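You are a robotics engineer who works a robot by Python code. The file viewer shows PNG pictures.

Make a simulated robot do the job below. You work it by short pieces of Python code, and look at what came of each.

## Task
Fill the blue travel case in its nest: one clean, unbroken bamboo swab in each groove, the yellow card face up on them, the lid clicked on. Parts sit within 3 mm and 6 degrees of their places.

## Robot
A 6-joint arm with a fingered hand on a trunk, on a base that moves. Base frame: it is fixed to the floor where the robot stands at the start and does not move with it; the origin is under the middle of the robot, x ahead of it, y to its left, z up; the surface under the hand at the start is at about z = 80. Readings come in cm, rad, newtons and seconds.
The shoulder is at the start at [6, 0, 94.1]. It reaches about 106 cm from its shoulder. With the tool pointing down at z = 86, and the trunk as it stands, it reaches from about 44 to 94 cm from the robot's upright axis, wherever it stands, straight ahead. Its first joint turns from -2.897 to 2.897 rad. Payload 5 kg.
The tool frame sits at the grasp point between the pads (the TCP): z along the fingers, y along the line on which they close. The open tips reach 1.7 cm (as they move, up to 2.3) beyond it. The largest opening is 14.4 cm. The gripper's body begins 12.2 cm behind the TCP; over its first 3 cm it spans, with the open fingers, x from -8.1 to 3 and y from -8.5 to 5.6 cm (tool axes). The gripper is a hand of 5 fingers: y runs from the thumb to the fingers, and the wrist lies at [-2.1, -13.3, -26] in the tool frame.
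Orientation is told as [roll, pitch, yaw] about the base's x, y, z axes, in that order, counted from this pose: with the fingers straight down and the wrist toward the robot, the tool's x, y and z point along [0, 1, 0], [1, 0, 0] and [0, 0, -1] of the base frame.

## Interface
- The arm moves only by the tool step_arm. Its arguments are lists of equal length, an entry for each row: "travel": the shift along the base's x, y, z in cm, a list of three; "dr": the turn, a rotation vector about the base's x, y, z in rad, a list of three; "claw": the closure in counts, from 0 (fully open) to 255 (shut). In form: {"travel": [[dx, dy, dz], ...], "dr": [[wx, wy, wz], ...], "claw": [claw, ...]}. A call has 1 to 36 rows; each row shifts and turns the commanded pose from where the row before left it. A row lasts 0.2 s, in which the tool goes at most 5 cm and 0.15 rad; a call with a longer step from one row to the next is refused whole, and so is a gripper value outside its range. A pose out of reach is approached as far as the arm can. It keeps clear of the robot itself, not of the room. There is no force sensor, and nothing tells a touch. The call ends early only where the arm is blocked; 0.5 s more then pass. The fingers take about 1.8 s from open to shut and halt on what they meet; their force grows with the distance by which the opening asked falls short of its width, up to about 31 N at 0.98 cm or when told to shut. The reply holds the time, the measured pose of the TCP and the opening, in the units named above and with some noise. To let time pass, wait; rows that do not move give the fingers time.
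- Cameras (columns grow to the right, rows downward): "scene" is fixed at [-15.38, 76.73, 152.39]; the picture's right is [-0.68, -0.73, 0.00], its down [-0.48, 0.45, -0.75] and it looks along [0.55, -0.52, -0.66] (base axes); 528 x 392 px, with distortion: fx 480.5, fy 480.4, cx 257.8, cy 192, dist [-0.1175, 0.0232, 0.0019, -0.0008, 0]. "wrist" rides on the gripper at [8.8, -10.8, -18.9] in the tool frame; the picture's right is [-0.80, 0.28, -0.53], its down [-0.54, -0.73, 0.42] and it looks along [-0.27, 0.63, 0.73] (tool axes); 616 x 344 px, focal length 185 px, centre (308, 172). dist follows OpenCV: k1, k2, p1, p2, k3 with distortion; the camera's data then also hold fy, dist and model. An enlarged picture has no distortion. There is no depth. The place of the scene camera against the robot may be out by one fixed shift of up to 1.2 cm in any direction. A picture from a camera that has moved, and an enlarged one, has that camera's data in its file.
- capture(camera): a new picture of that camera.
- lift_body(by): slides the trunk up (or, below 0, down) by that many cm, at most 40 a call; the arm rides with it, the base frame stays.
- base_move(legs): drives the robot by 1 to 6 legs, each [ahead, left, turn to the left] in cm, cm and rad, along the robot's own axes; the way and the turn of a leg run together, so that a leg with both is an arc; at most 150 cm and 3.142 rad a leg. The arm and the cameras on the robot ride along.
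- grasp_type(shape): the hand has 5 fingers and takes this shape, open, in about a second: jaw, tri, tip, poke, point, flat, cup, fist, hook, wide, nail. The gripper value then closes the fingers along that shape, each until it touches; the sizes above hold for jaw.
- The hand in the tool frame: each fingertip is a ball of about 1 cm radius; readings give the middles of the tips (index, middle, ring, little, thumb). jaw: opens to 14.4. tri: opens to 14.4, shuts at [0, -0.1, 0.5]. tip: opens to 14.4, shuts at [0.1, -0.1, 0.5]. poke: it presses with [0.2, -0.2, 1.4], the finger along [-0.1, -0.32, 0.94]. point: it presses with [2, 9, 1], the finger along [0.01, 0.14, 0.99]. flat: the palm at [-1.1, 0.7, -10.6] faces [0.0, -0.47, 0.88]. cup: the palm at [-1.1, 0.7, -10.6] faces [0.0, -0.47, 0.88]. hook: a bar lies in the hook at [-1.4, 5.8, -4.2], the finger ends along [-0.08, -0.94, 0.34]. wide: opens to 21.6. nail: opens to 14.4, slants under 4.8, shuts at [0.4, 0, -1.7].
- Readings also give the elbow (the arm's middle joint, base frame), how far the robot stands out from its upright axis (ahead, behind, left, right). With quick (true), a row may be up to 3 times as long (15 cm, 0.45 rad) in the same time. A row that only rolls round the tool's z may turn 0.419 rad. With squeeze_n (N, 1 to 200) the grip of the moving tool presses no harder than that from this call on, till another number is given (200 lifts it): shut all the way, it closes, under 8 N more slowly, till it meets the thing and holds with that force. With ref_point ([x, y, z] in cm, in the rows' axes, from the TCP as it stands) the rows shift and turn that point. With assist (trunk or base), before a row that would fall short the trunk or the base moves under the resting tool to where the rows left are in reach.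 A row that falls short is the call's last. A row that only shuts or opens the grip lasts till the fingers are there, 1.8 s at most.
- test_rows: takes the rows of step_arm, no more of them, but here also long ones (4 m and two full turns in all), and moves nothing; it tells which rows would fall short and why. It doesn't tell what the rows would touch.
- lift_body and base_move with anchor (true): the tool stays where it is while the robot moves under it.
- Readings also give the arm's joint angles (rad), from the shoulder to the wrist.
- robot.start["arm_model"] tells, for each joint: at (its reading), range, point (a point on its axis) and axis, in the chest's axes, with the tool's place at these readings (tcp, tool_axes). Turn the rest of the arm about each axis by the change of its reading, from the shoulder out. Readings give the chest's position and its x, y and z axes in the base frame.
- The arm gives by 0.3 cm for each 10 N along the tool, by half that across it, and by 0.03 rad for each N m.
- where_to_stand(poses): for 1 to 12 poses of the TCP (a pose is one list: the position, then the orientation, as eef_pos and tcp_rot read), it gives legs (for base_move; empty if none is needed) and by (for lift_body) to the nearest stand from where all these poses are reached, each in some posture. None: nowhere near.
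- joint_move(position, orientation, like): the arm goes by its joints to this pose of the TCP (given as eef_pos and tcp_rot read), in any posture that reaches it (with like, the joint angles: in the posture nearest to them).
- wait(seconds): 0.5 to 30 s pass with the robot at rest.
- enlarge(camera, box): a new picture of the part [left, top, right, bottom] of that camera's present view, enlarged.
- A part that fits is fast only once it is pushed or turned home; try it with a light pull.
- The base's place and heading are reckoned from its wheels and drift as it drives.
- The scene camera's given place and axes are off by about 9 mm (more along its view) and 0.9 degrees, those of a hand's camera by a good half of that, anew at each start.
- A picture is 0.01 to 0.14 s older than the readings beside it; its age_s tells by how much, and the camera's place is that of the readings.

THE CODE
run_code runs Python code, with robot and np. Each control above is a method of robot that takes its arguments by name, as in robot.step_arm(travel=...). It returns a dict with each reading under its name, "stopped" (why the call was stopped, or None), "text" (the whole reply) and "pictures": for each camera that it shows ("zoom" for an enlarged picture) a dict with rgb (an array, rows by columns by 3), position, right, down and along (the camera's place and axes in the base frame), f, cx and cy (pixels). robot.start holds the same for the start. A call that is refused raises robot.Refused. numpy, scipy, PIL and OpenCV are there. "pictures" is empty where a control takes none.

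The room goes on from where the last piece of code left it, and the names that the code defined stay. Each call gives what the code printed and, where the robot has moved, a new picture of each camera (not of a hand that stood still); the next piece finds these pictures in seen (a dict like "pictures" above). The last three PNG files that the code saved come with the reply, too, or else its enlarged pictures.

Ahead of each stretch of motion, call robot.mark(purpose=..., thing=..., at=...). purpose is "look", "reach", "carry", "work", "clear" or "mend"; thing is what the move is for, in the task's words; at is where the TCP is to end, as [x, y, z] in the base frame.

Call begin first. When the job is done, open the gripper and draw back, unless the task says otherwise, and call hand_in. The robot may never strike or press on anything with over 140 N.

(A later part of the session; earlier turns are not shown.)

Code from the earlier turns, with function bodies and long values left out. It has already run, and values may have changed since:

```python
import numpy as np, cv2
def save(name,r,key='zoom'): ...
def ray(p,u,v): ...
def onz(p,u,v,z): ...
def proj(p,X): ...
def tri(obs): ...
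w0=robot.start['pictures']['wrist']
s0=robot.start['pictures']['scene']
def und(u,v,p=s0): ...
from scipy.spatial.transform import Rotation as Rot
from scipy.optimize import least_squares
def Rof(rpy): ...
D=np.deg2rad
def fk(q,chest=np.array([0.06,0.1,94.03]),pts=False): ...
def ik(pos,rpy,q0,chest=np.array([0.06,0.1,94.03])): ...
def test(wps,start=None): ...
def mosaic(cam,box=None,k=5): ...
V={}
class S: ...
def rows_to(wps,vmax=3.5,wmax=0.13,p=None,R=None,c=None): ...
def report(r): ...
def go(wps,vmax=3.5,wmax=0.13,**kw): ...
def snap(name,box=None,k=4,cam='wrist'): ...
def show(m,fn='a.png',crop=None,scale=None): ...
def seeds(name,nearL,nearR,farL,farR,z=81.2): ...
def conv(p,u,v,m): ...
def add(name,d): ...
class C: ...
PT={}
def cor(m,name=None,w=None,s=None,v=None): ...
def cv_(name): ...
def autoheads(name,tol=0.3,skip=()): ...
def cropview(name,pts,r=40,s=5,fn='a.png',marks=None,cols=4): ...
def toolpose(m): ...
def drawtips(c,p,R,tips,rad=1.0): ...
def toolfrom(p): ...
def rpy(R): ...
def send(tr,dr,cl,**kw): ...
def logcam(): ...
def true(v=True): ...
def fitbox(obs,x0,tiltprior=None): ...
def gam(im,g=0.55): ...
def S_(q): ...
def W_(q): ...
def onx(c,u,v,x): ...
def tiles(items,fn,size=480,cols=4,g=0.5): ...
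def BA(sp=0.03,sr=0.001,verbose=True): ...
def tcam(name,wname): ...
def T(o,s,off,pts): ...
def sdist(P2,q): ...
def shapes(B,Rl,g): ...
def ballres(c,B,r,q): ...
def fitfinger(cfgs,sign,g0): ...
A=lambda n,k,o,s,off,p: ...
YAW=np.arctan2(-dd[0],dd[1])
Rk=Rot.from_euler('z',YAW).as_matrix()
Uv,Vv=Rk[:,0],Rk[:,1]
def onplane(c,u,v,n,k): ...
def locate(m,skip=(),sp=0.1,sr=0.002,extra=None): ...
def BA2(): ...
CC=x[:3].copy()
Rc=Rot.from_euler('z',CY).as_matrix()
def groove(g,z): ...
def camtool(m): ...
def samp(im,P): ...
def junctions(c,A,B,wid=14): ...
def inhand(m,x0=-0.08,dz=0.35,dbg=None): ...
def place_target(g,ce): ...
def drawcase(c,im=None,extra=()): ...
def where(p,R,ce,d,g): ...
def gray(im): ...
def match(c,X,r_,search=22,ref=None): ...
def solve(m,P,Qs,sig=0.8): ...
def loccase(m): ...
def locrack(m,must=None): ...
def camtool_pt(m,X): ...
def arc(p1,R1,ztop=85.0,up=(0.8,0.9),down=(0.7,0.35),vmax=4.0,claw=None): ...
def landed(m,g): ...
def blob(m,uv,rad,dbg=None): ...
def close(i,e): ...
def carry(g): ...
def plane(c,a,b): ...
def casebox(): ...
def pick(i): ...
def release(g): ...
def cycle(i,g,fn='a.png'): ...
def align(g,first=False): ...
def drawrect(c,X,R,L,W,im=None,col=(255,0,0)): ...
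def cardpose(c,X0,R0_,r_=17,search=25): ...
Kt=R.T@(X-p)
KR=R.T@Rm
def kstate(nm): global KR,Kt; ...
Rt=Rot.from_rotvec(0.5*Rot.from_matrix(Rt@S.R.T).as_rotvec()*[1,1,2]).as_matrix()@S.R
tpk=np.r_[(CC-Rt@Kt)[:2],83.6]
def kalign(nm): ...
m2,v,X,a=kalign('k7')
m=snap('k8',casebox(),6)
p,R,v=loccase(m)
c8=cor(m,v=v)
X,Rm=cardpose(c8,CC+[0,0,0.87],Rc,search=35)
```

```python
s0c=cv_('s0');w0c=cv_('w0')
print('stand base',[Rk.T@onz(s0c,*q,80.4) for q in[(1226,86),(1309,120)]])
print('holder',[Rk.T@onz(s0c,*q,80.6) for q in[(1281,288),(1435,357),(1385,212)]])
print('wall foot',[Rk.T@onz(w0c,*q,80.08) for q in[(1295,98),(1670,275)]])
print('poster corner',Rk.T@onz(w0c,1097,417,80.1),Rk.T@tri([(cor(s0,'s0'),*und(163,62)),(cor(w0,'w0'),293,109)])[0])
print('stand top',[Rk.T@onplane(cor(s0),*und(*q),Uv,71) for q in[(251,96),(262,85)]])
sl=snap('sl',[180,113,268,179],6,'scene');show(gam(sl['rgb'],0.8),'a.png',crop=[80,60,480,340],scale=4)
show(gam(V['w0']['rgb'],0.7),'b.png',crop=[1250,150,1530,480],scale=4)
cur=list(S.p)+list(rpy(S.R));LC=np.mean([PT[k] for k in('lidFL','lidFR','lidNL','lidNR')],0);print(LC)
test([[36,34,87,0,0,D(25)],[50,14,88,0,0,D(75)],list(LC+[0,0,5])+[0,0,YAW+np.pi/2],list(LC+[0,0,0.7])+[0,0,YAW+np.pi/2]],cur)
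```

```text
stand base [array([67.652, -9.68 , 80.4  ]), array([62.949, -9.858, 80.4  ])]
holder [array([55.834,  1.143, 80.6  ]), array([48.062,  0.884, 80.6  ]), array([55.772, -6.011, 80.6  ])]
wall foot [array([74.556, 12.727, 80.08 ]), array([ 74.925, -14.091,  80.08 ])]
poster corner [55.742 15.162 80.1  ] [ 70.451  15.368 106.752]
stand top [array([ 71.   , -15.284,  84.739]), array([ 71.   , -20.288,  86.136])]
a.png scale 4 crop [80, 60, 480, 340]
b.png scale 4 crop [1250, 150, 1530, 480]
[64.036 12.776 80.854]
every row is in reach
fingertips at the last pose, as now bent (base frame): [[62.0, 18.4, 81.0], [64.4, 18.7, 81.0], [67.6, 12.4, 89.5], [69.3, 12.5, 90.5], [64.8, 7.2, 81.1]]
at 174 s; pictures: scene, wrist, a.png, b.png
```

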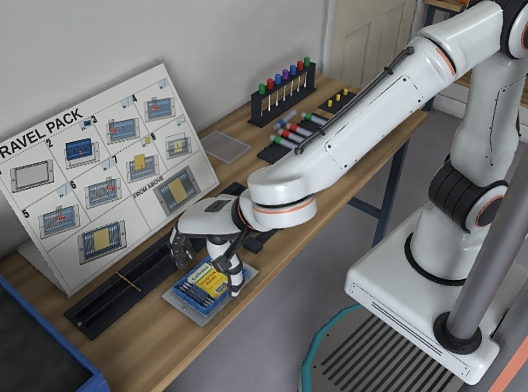

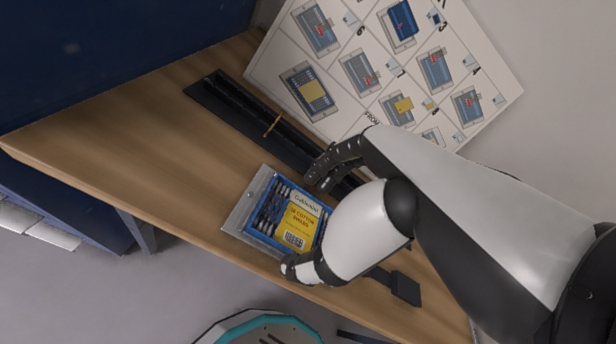

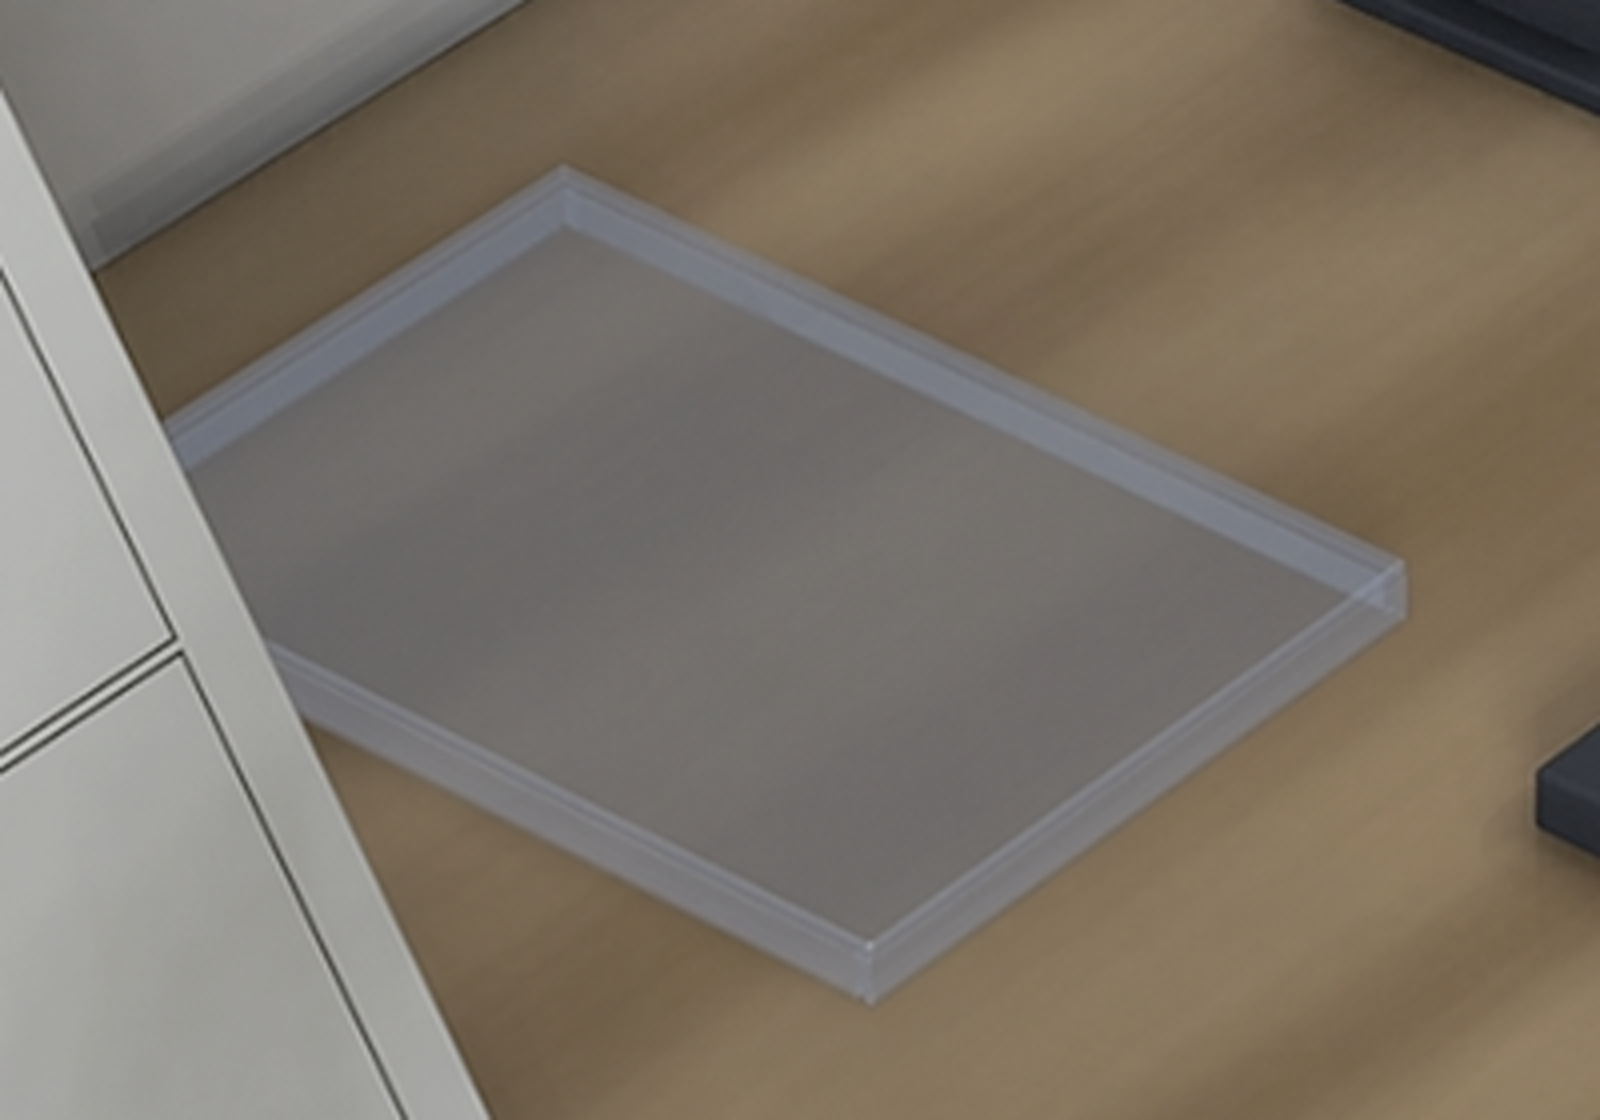

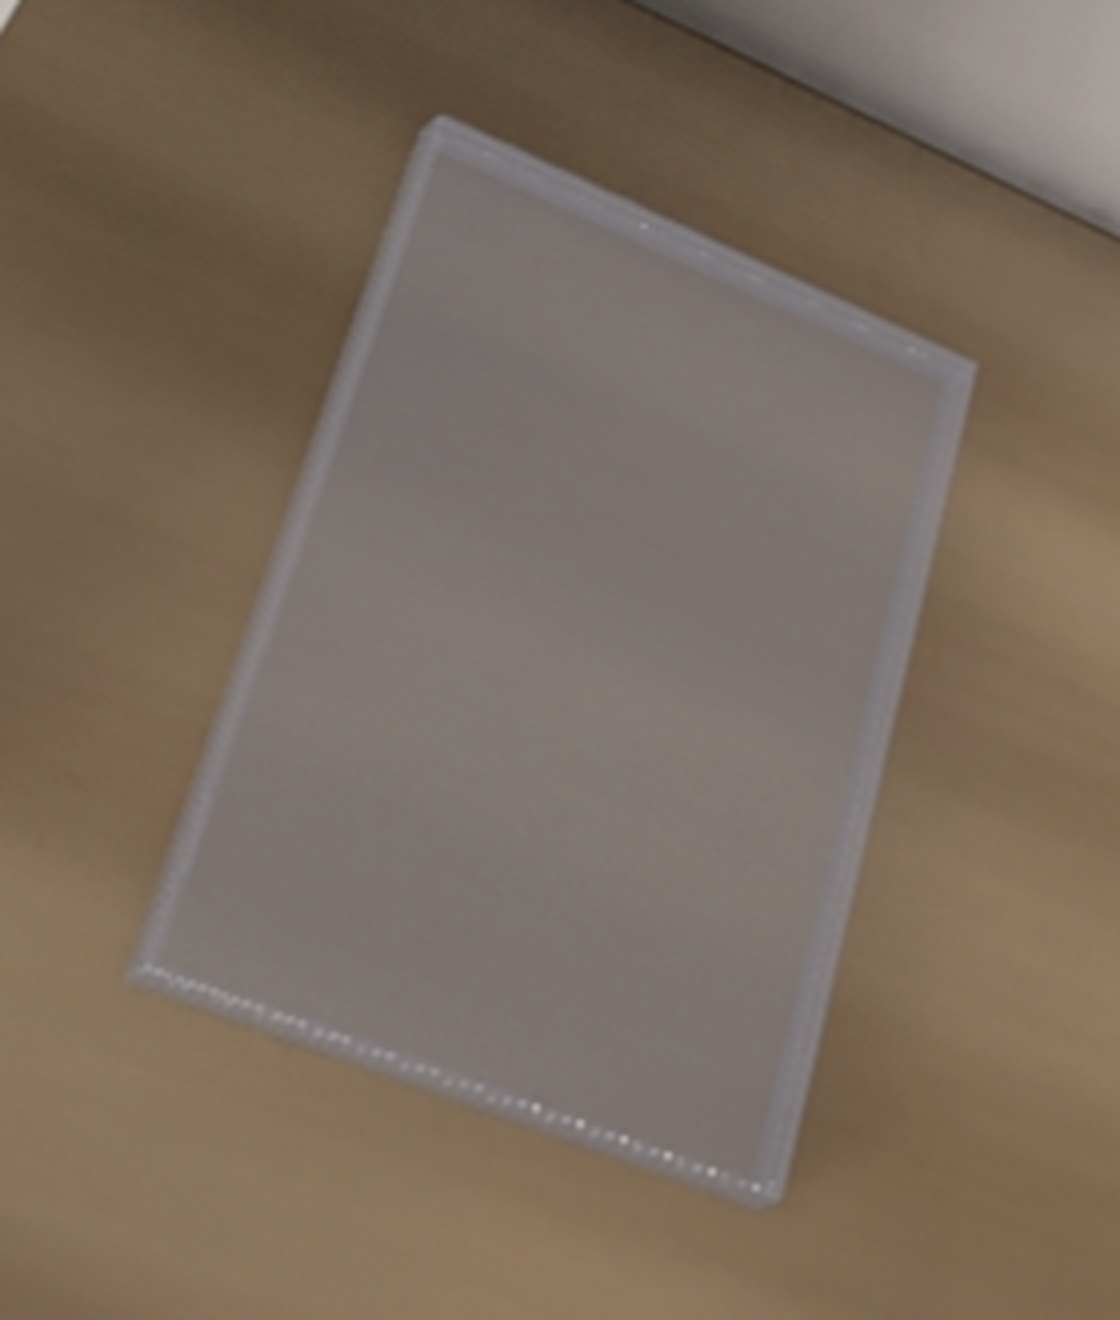

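```python
from scipy.interpolate import CubicSpline
def flow(wps,n,claw=None):
    """rows along a smooth curve through waypoints (pos, yaw-like rotation matrix)"""
    P=np.array([S.p]+[w[0] for w in wps],float);RV=np.array([Rot.from_matrix(R_@S.R.T).as_rotvec() for R_ in [S.R]+[w[1] for w in wps]])
    s=np.r_[0,np.cumsum(np.linalg.norm(np.diff(P,axis=0),axis=1))]
    from scipy.interpolate import PchipInterpolator as Pc
    w=np.minimum(np.minimum(np.arange(n)+.6,np.arange(n)[::-1]+.5),3.0);t=np.r_[0,np.cumsum(w)]/w.sum()*s[-1]
    Pp=Pc(s,P)(t);Rr_=[Rot.from_rotvec(a) for a in Pc(s,RV)(t)]
    tr=np.diff(Pp,axis=0);dr=np.array([(Rr_[i+1]*Rr_[i].inv()).as_rotvec() for i in range(n)])
    print('max step',np.linalg.norm(tr,axis=1).max().round(2),np.linalg.norm(dr,axis=1).max().round(3))
    cl=[S.claw]*n if claw is None else [int(round(a)) for a in np.interp(np.arange(n),[1,5],[S.claw,claw])]
    return tr.tolist(),dr.tolist(),cl
Ry=lambda a:Rof([0,0,D(a)]);RL=Rof([0,0,YAW+np.pi/2])
GL=np.array([-0.3,-0.1,0]);tl=LC-RL@GL
q,e=ik(np.r_[tl[:2],81.5],[0,0,YAW+np.pi/2],[0,.6,0,1.41,.21,1.55,-2.41]);print([Rk.T@a for a in fk(q,pts=True)[2][3:]])
robot.mark(purpose='reach',thing='lid',at=[round(float(a),2) for a in np.r_[tl[:2],81.6]])
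rows=flow([(S.p+[0.3,-0.5,1.8],S.R),([38,28,87.5],Ry(45)),([50,13,88],Ry(85)),(np.r_[tl[:2]-[1.5,0.2],87],RL),(np.r_[tl[:2],84.5],RL)],21,claw=72)
print(robot.test_rows(travel=rows[0],dr=rows[1],claw=rows[2])['text'])
print((S.p+np.cumsum(rows[0],0))@Rk)
```

```text
[array([ 28.596,  -4.097, 121.328]), array([ 42.015,  -6.029, 119.321]), array([ 67.03 ,  -9.629, 107.521]), array([ 67.034,  -5.416, 101.925])]
max step 3.42 0.152
every row is in reach
fingertips at the last pose, as now bent (base frame): [[61.7, 18.4, 83.9], [64.1, 18.8, 83.9], [67.3, 12.5, 92.4], [69.0, 12.5, 93.4], [64.5, 7.2, 84.0]]
[[37.527 38.102 84.255]
 [37.725 37.606 85.464]
 [38.14  36.136 86.087]
 [38.708 33.588 86.621]
 [39.375 30.474 86.994]
 [40.144 27.153 87.248]
 [41.016 23.986 87.421]
 [41.992 21.224 87.552]
 [43.055 18.247 87.671]
 [44.233 15.101 87.775]
 [45.563 12.042 87.864]
 [47.079  9.325 87.932]
 [48.818  7.209 87.979]
 [50.816  5.949 87.999]
 [53.287  5.413 87.973]
 [56.387  4.849 87.848]
 [59.594  4.305 87.607]
 [62.36   3.865 87.234]
 [63.971  3.664 86.473]
 [64.687  3.684 85.007]
 [64.899  3.698 84.5  ]]
at 174 s; pictures: scene, wrist
```

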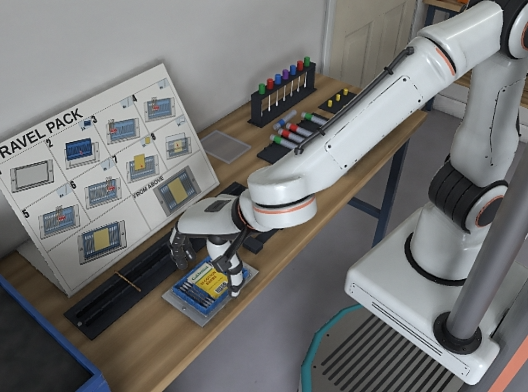

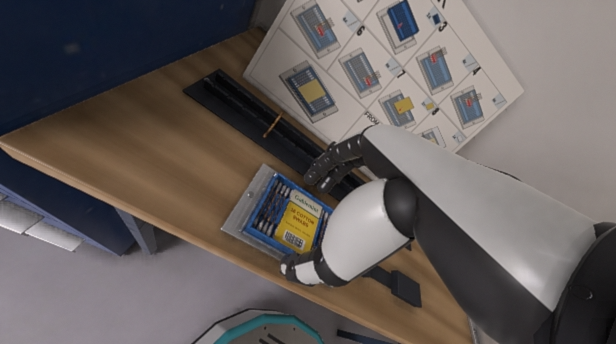

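```python
rows=flow([(S.p+[0.3,-0.5,1.8],S.R),([38,28,87.5],Ry(45)),([50,13,88],Ry(85)),(np.r_[tl[:2]-[1.5,0.2],87],RL),(np.r_[tl[:2],84.0],RL)],23,claw=72)
r=send(*rows);print(r['fingertips'])
m=snap('l0',[215,150,380,300],6);show(gam(m['rgb'],0.7),'a.png',scale=1.6)
s=snap('sl0',[180,105,275,179],6,'scene');show(gam(s['rgb'],0.8),'b.png',scale=2.2)
```

```text
max step 3.08 0.137
t 179.1 pos [63.78, 12.81, 83.94] rot [0.006, 0.0, 1.714] w 10.67 cmd [63.725 12.833 84.   ] stopped None
[[1.32, 6.12, 0.6], [-1.21, 6.04, 0.58], [-3.52, -0.98, -7.94], [-5.19, -1.16, -8.81], [0.0, -6.33, 0.48]]
a.png scale 1.6 crop None
b.png scale 2.2 crop None
at 179 s; pictures: scene, wrist, a.png, b.png
```

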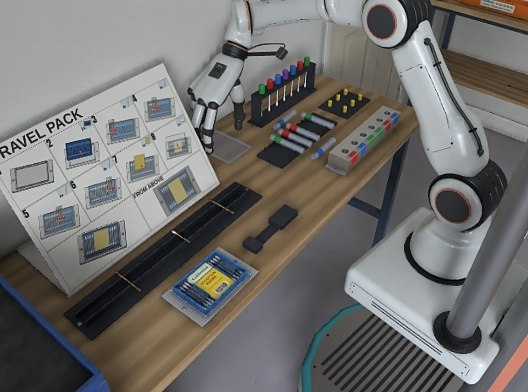

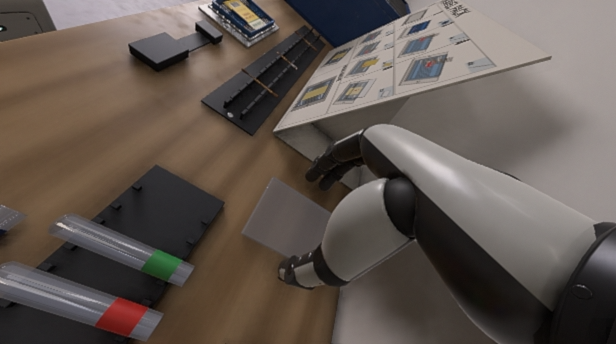

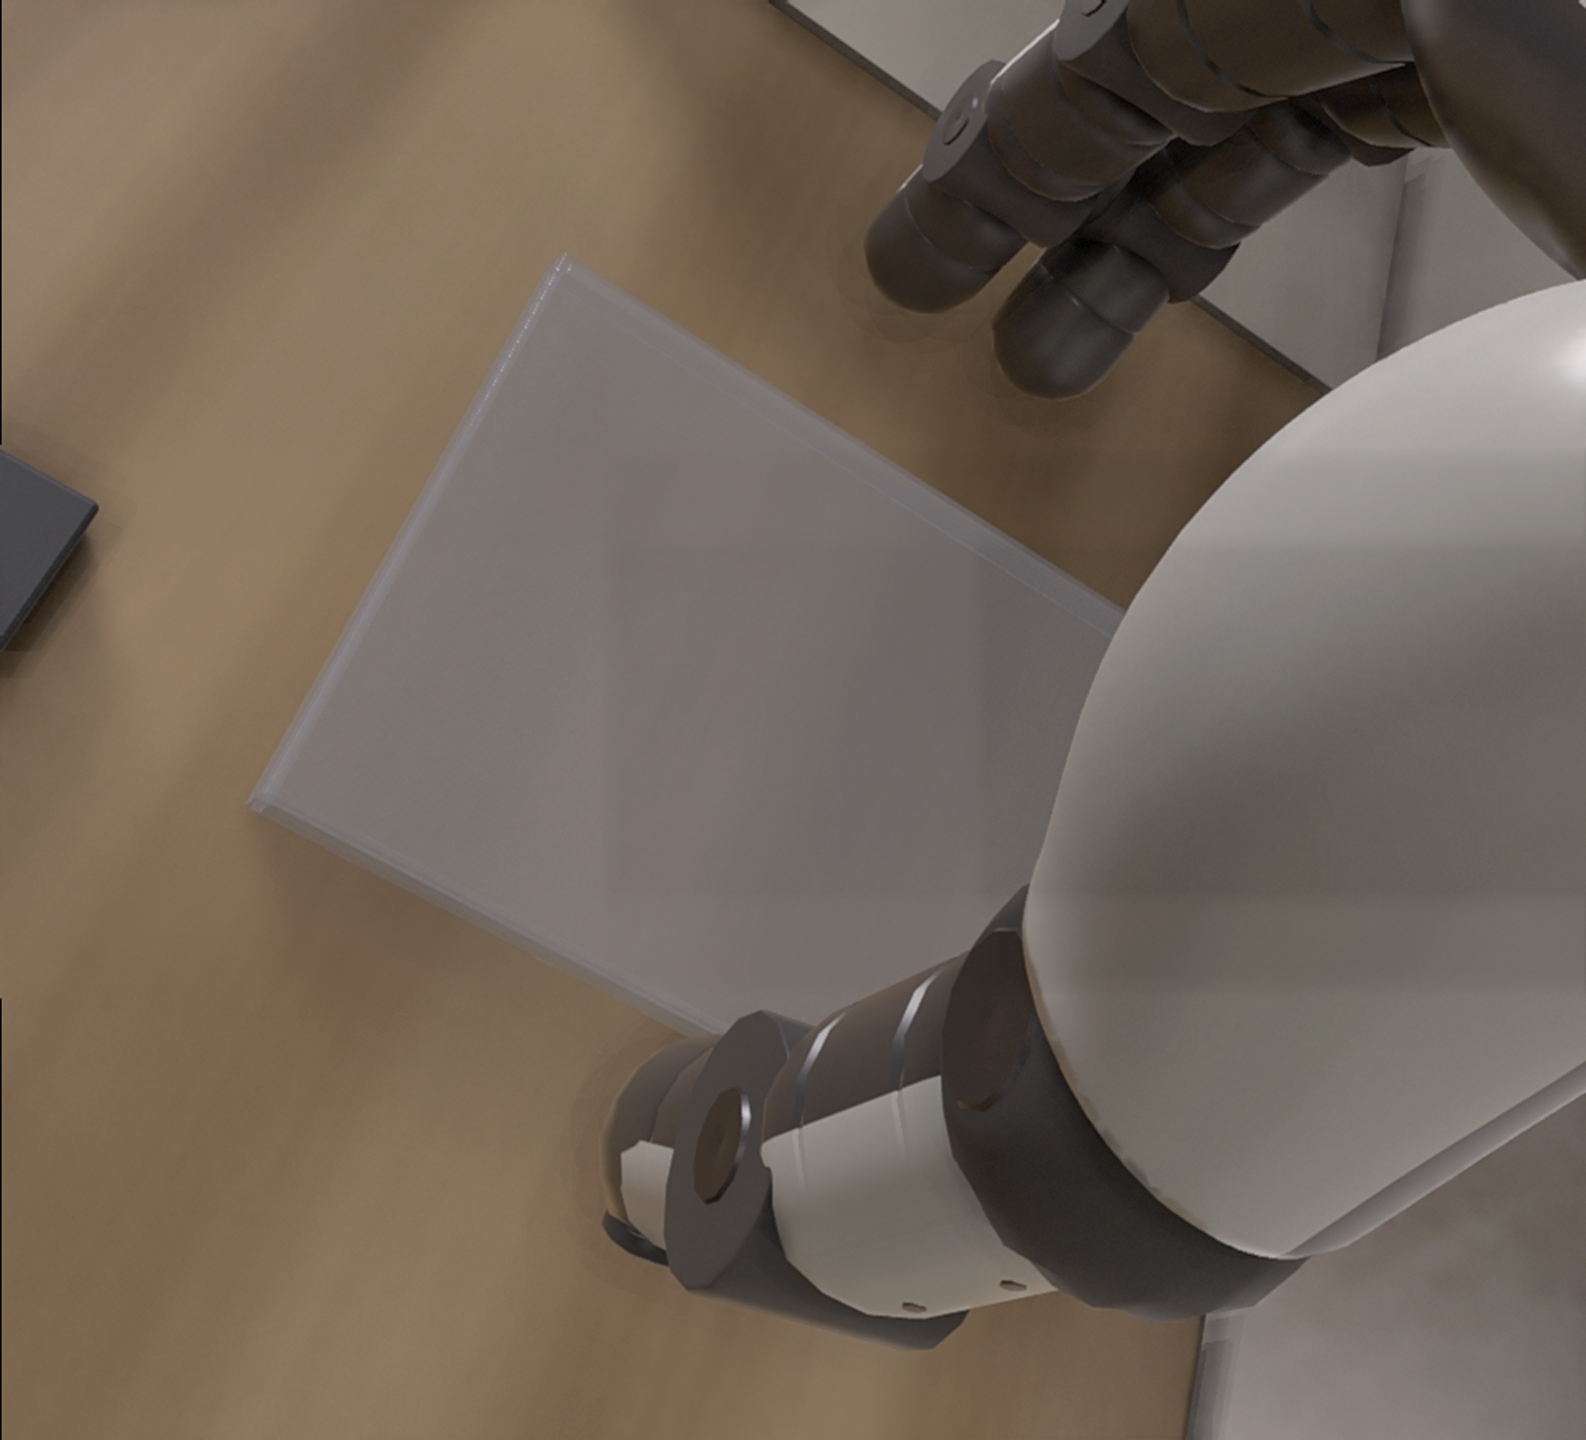

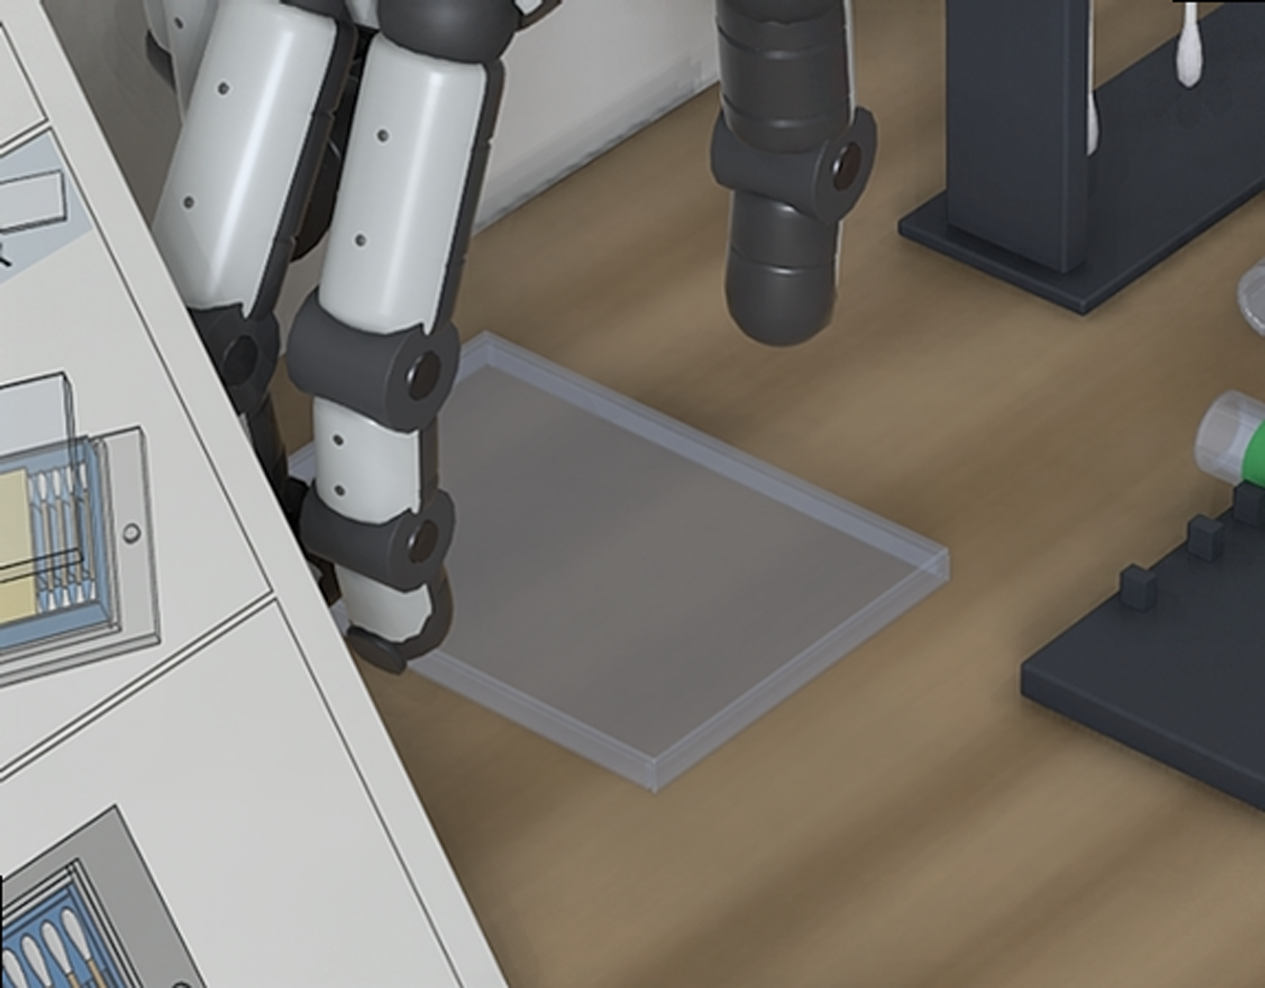

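```python
slc=cor(V['sl'],'s0');l0c=cor(V['l0'])
LO=[(slc,(1,-1,1),(80+563/4,60+164/4)),(slc,(-1,-1,1),(80+1403/4,60+558/4)),(slc,(-1,-1,0),(80+1407/4,60+619/4)),(slc,(-1,1,1),(80+870/4,60+944/4)),(slc,(-1,1,0),(80+871/4,60+1006/4)),
    (w0c,(1,1,1),(1250+441/4,150+113/4)),(w0c,(1,-1,1),(1250+980/4,150+363/4)),(w0c,(-1,-1,1),(1250+782/4,150+1200/4)),(w0c,(-1,1,0),(1250+122/4,150+984/4)),
    (l0c,(-1,1,1),(566/1.6,252/1.6)),(l0c,(-1,-1,0),(246/1.6,804/1.6))]
def f(x):
    Rm=Rot.from_euler('z',x[3]).as_matrix();e=[]
    for c_,l,q in LO:
        sh=x[7:10] if c_ is l0c else 0
        e.append(proj(c_,x[:3]+sh+Rm@(np.array(l)*[x[4]/2,x[5]/2,x[6]]))[0]-q)
    return np.r_[np.concatenate(e),x[7:10]/0.07]
s=least_squares(f,np.r_[LC[:2],80.08,YAW,12.1,8.8,.75,0,0,0]);x=s.x;print(x,np.rad2deg(x[3]),s.fun.round(1))
LC=x[:3].copy();LY=x[3];LL,LW,LH=x[4:7];p,R=toolfrom(V['l0']);print('lid bottom centre in tool',R.T@(LC+x[7:10]-p),'tcp',p-x[7:10])
```

```text
[64.085 12.741 80.043  0.142 12.066  8.698  0.793  0.065  0.055  0.002] 8.121643336266205 [ 0.2 -0.4  0.5  0.3 -0.5  0.2 -0.1 -0.1  0.2 -0.2  0.3  0.1 -0.6 -0.1 -0.5 -0.2  0.1 -0.8 -0.3 -0.5 -0.   0.4  0.9  0.8  0. ]
lid bottom centre in tool [-0.385 -0.189  3.878] tcp [63.704 12.877 83.924]
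at 179 s; pictures: none, as the robot has not moved
```

```python
r=go([(S.p+Rk@[0.05,-0.03,-1.8],S.R,None,0.9),(S.p+Rk@[0.05,-0.03,-2.38],S.R,None,0.3)]);print(r['fingertips'])
r=send([[0,0,0]]*2,[[0,0,0]]*2,[88,128],squeeze_n=6);print(r['fingertips'])
m=snap('l1',[225,150,345,275],6);show(gam(m['rgb'],0.7),'a.png',scale=1.6)
assert 7.8<r['width']<9.0
robot.mark(purpose='carry',thing='lid',at=[31.7,43.3,83.2])
r=go([(S.p+[0,0,0.9],S.R,None,0.35)]);print(r['fingertips'])
m=snap('l2',[225,150,345,275],6);show(gam(m['rgb'],0.7),'b.png',scale=1.6)
s=snap('sl2',[180,105,275,179],6,'scene');show(gam(s['rgb'],0.8),'c.png',scale=2.2)
```

```text
t 180.7 pos [63.85, 12.97, 81.74] rot [0.005, -0.005, 1.714] w 10.63 cmd [63.779 12.81  81.62 ] stopped None
[[1.32, 6.12, 0.6], [-1.21, 6.04, 0.58], [-3.52, -0.98, -7.94], [-5.19, -1.16, -8.81], [0.0, -6.33, 0.48]]
t 182.0 pos [64.09, 12.91, 81.65] rot [0.0, -0.001, 1.712] w 8.33 cmd [63.779 12.81  81.62 ] stopped None
[[1.29, 5.18, 0.61], [-1.27, 5.12, 0.49], [-3.5, -0.93, -8.86], [-5.24, -0.94, -9.62], [0.01, -5.32, 0.34]]
a.png scale 1.6 crop None
t 183.9 pos [63.76, 13.01, 82.41] rot [0.001, 0.0, 1.714] w 7.07 cmd [63.779 12.81  82.52 ] stopped None
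[[1.37, 4.54, 0.51], [-1.34, 4.61, 0.5], [-3.57, -0.94, -7.87], [-5.16, -1.04, -8.83], [-0.02, -4.66, 0.3]]
b.png scale 1.6 crop None
c.png scale 2.2 crop None
at 184 s; pictures: scene, wrist, a.png, b.png, c.png
```

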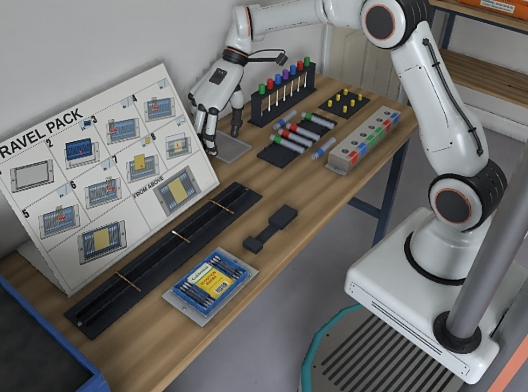

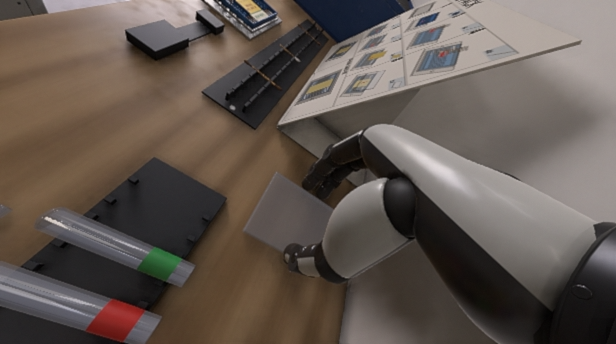

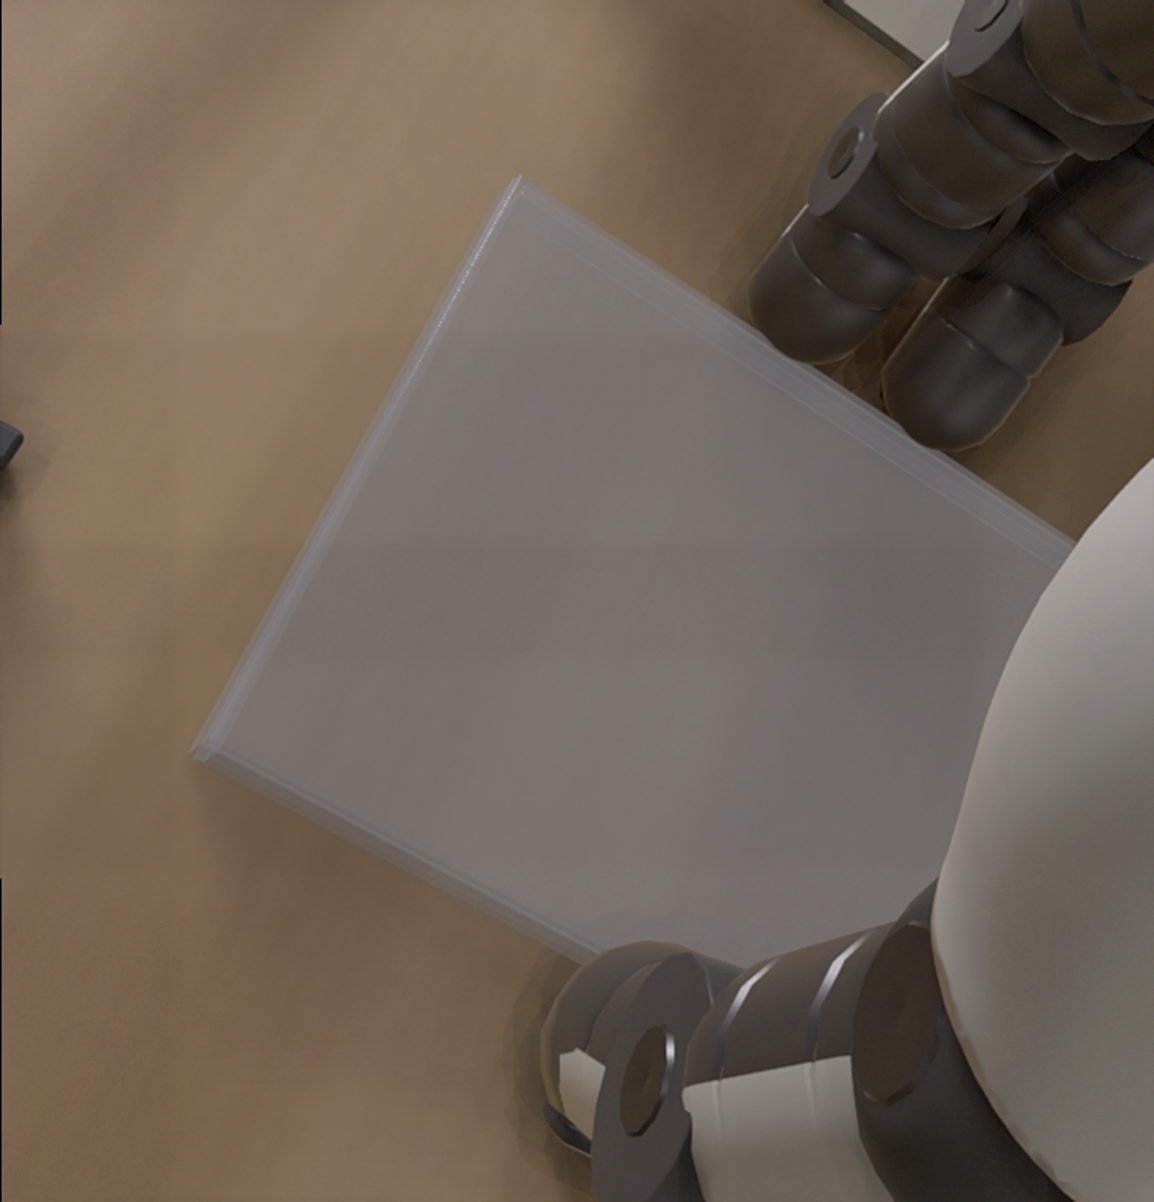

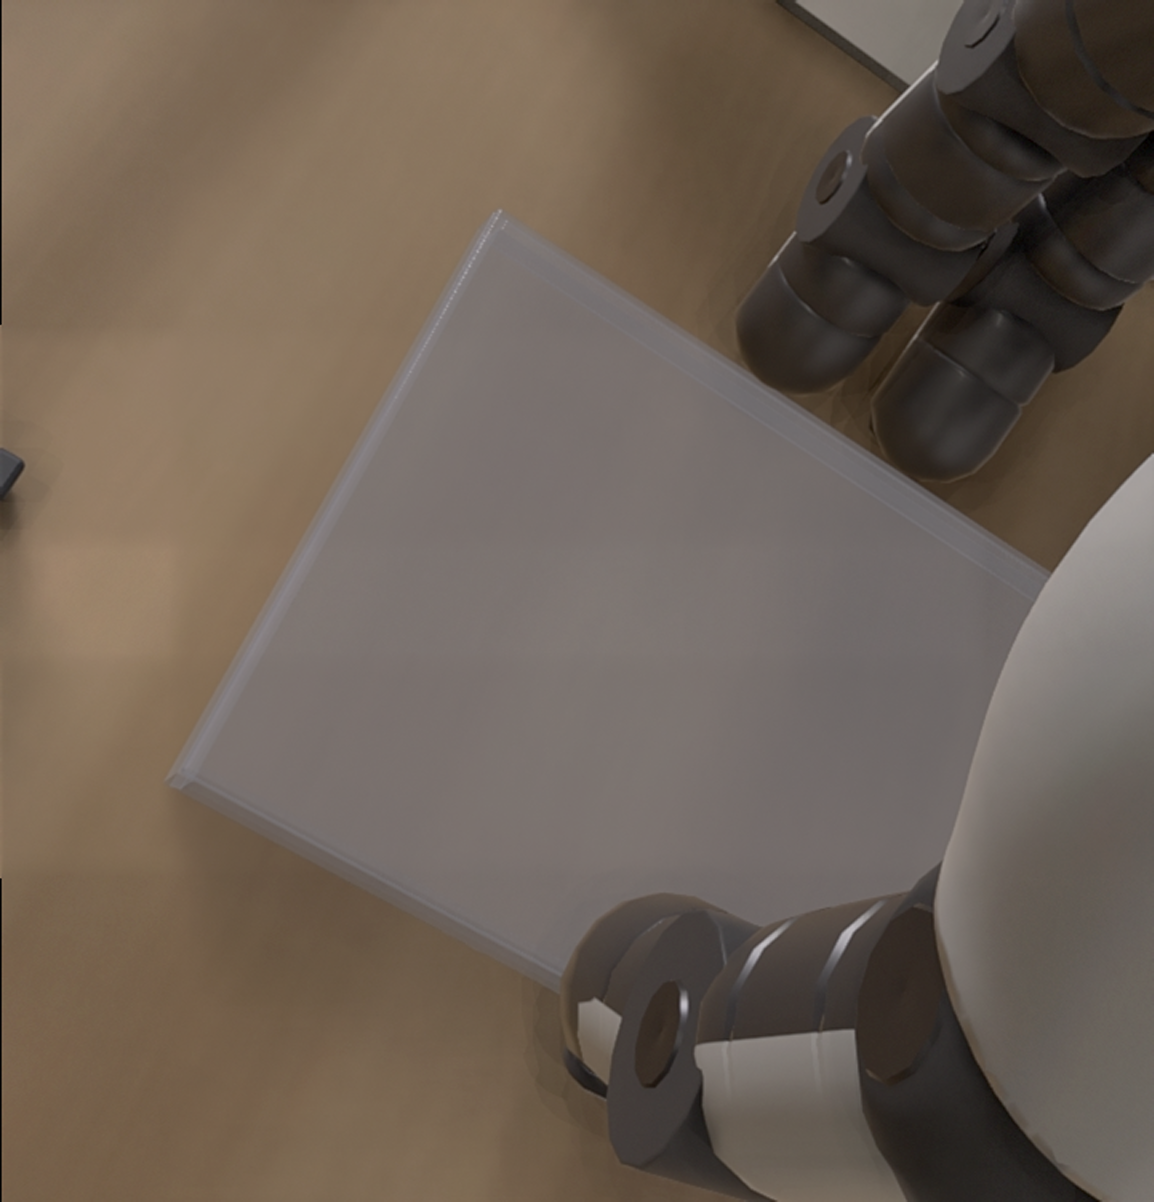

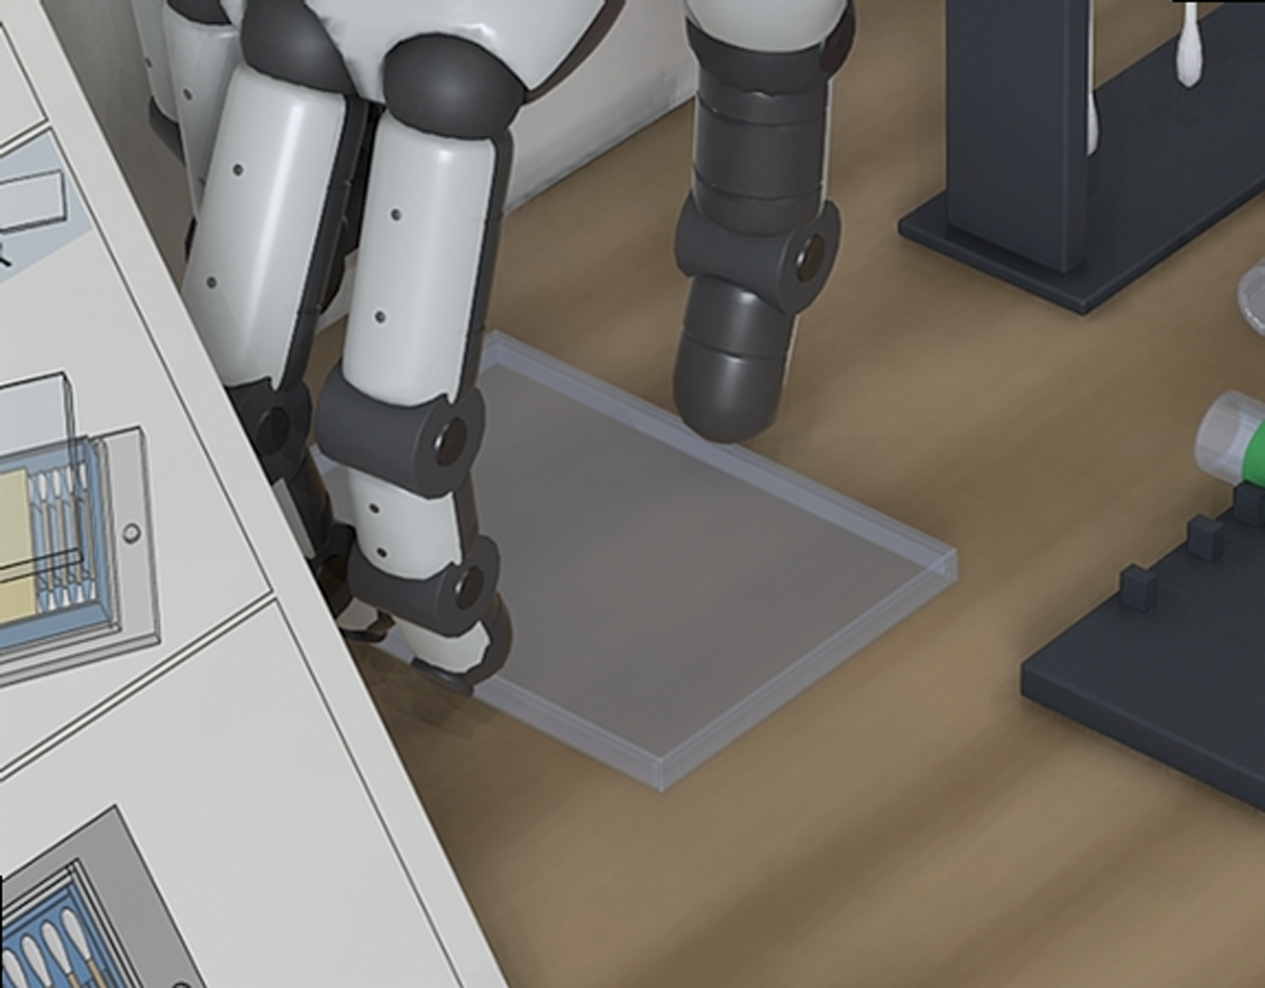

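```python
robot.mark(purpose='mend',thing='lid',at=[63.8,12.7,81.4])
RL2=Rot.from_rotvec(Uv*D(0.8)).as_matrix()@RL
print('thumb lower by',(RL2@[0,-5.3,0]-RL2@[0,5.3,0])[2])
r=send([[0,0,0]],[[0,0,0]],[86])
r=go([([63.76,12.66,81.36],RL2,None,0.4)]);print(r['fingertips'])
def heights(r):
    R=Rof(r['tcp_rot']);p2,R2=toolfrom(S.wp);tp=np.array(r['fingertips'])[[0,1,4]]
    print('  tip middles above table',(r['eef_pos'][2]+(tp@R.T)[:,2]-80.05).round(2),(p2[2]+(tp@R2.T)[:,2]-80.05).round(2))
heights(r)
m=snap('l3',[225,150,345,275],6);show(gam(m['rgb'],0.7),'b.png',scale=1.6)
s=snap('sl3',[180,105,275,179],6,'scene');show(gam(s['rgb'],0.7),'c.png',crop=[100,100,460,380],scale=4)
```

```text
thumb lower by -0.1479991115949399
t 184.8 pos [63.75, 13.01, 82.41] rot [0.001, 0.0, 1.714] w 9.65 cmd [63.779 12.81  82.52 ] stopped None
t 185.7 pos [63.84, 12.77, 81.73] rot [-0.002, -0.006, 1.714] w 9.59 cmd [63.76 12.66 81.36] stopped None
[[1.29, 5.78, 0.57], [-1.32, 5.79, 0.54], [-3.57, -0.94, -7.87], [-5.13, -1.22, -8.82], [-0.01, -5.91, 0.41]]
  tip middles above table [1.14 1.18 1.23] [1.01 1.04 1.11]
b.png scale 1.6 crop None
c.png scale 4 crop [100, 100, 460, 380]
at 186 s; pictures: scene, wrist, b.png, c.png
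```

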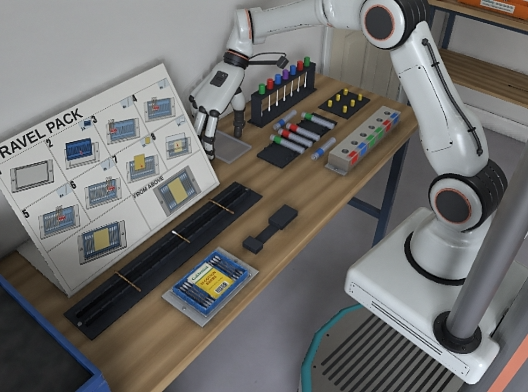

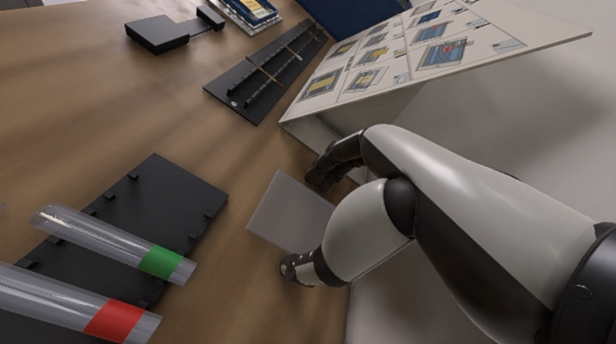

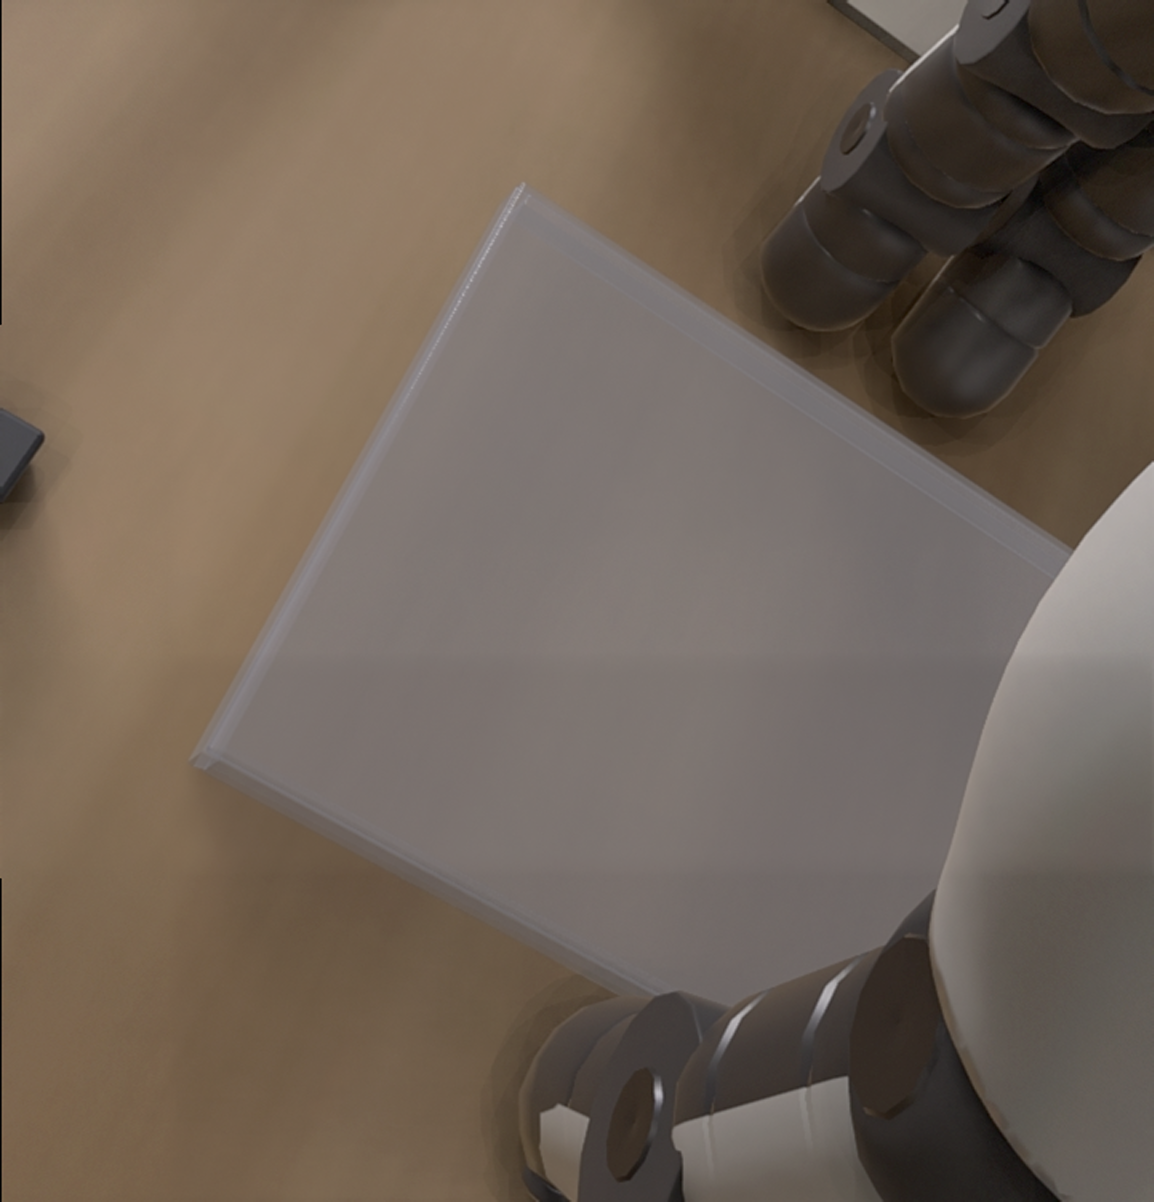

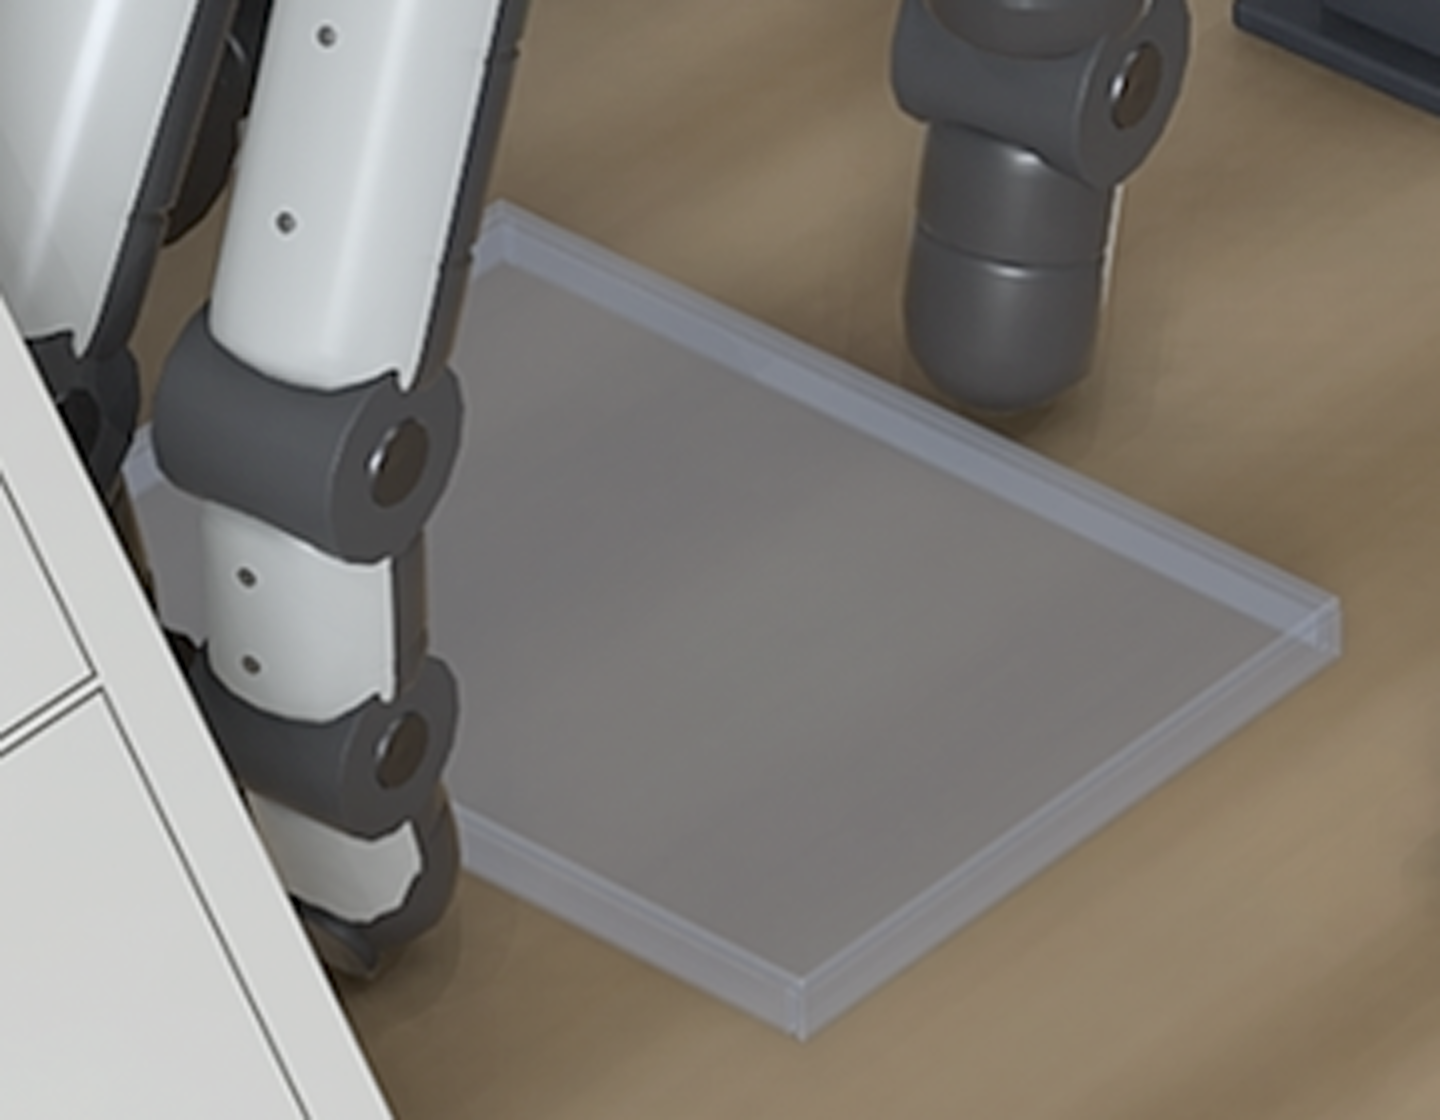

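```python
r=send([[0,0,0]],[[0,0,0]],[122],squeeze_n=12);print(r['fingertips']);heights(r)
m=snap('l4',[225,150,345,275],6);show(gam(m['rgb'],0.7),'a.png',scale=1.3)
```

```text
t 186.4 pos [63.87, 12.53, 81.69] rot [-0.001, 0.0, 1.713] w 8.37 cmd [63.76 12.66 81.36] stopped None
[[1.22, 5.28, 0.58], [-1.33, 5.04, 0.49], [-3.6, -1.0, -8.28], [-5.16, -1.2, -9.05], [-0.02, -5.16, 0.42]]
  tip middles above table [1.06 1.15 1.22] [1.11 1.21 1.26]
a.png scale 1.3 crop None
at 186 s; pictures: scene, wrist, a.png
```

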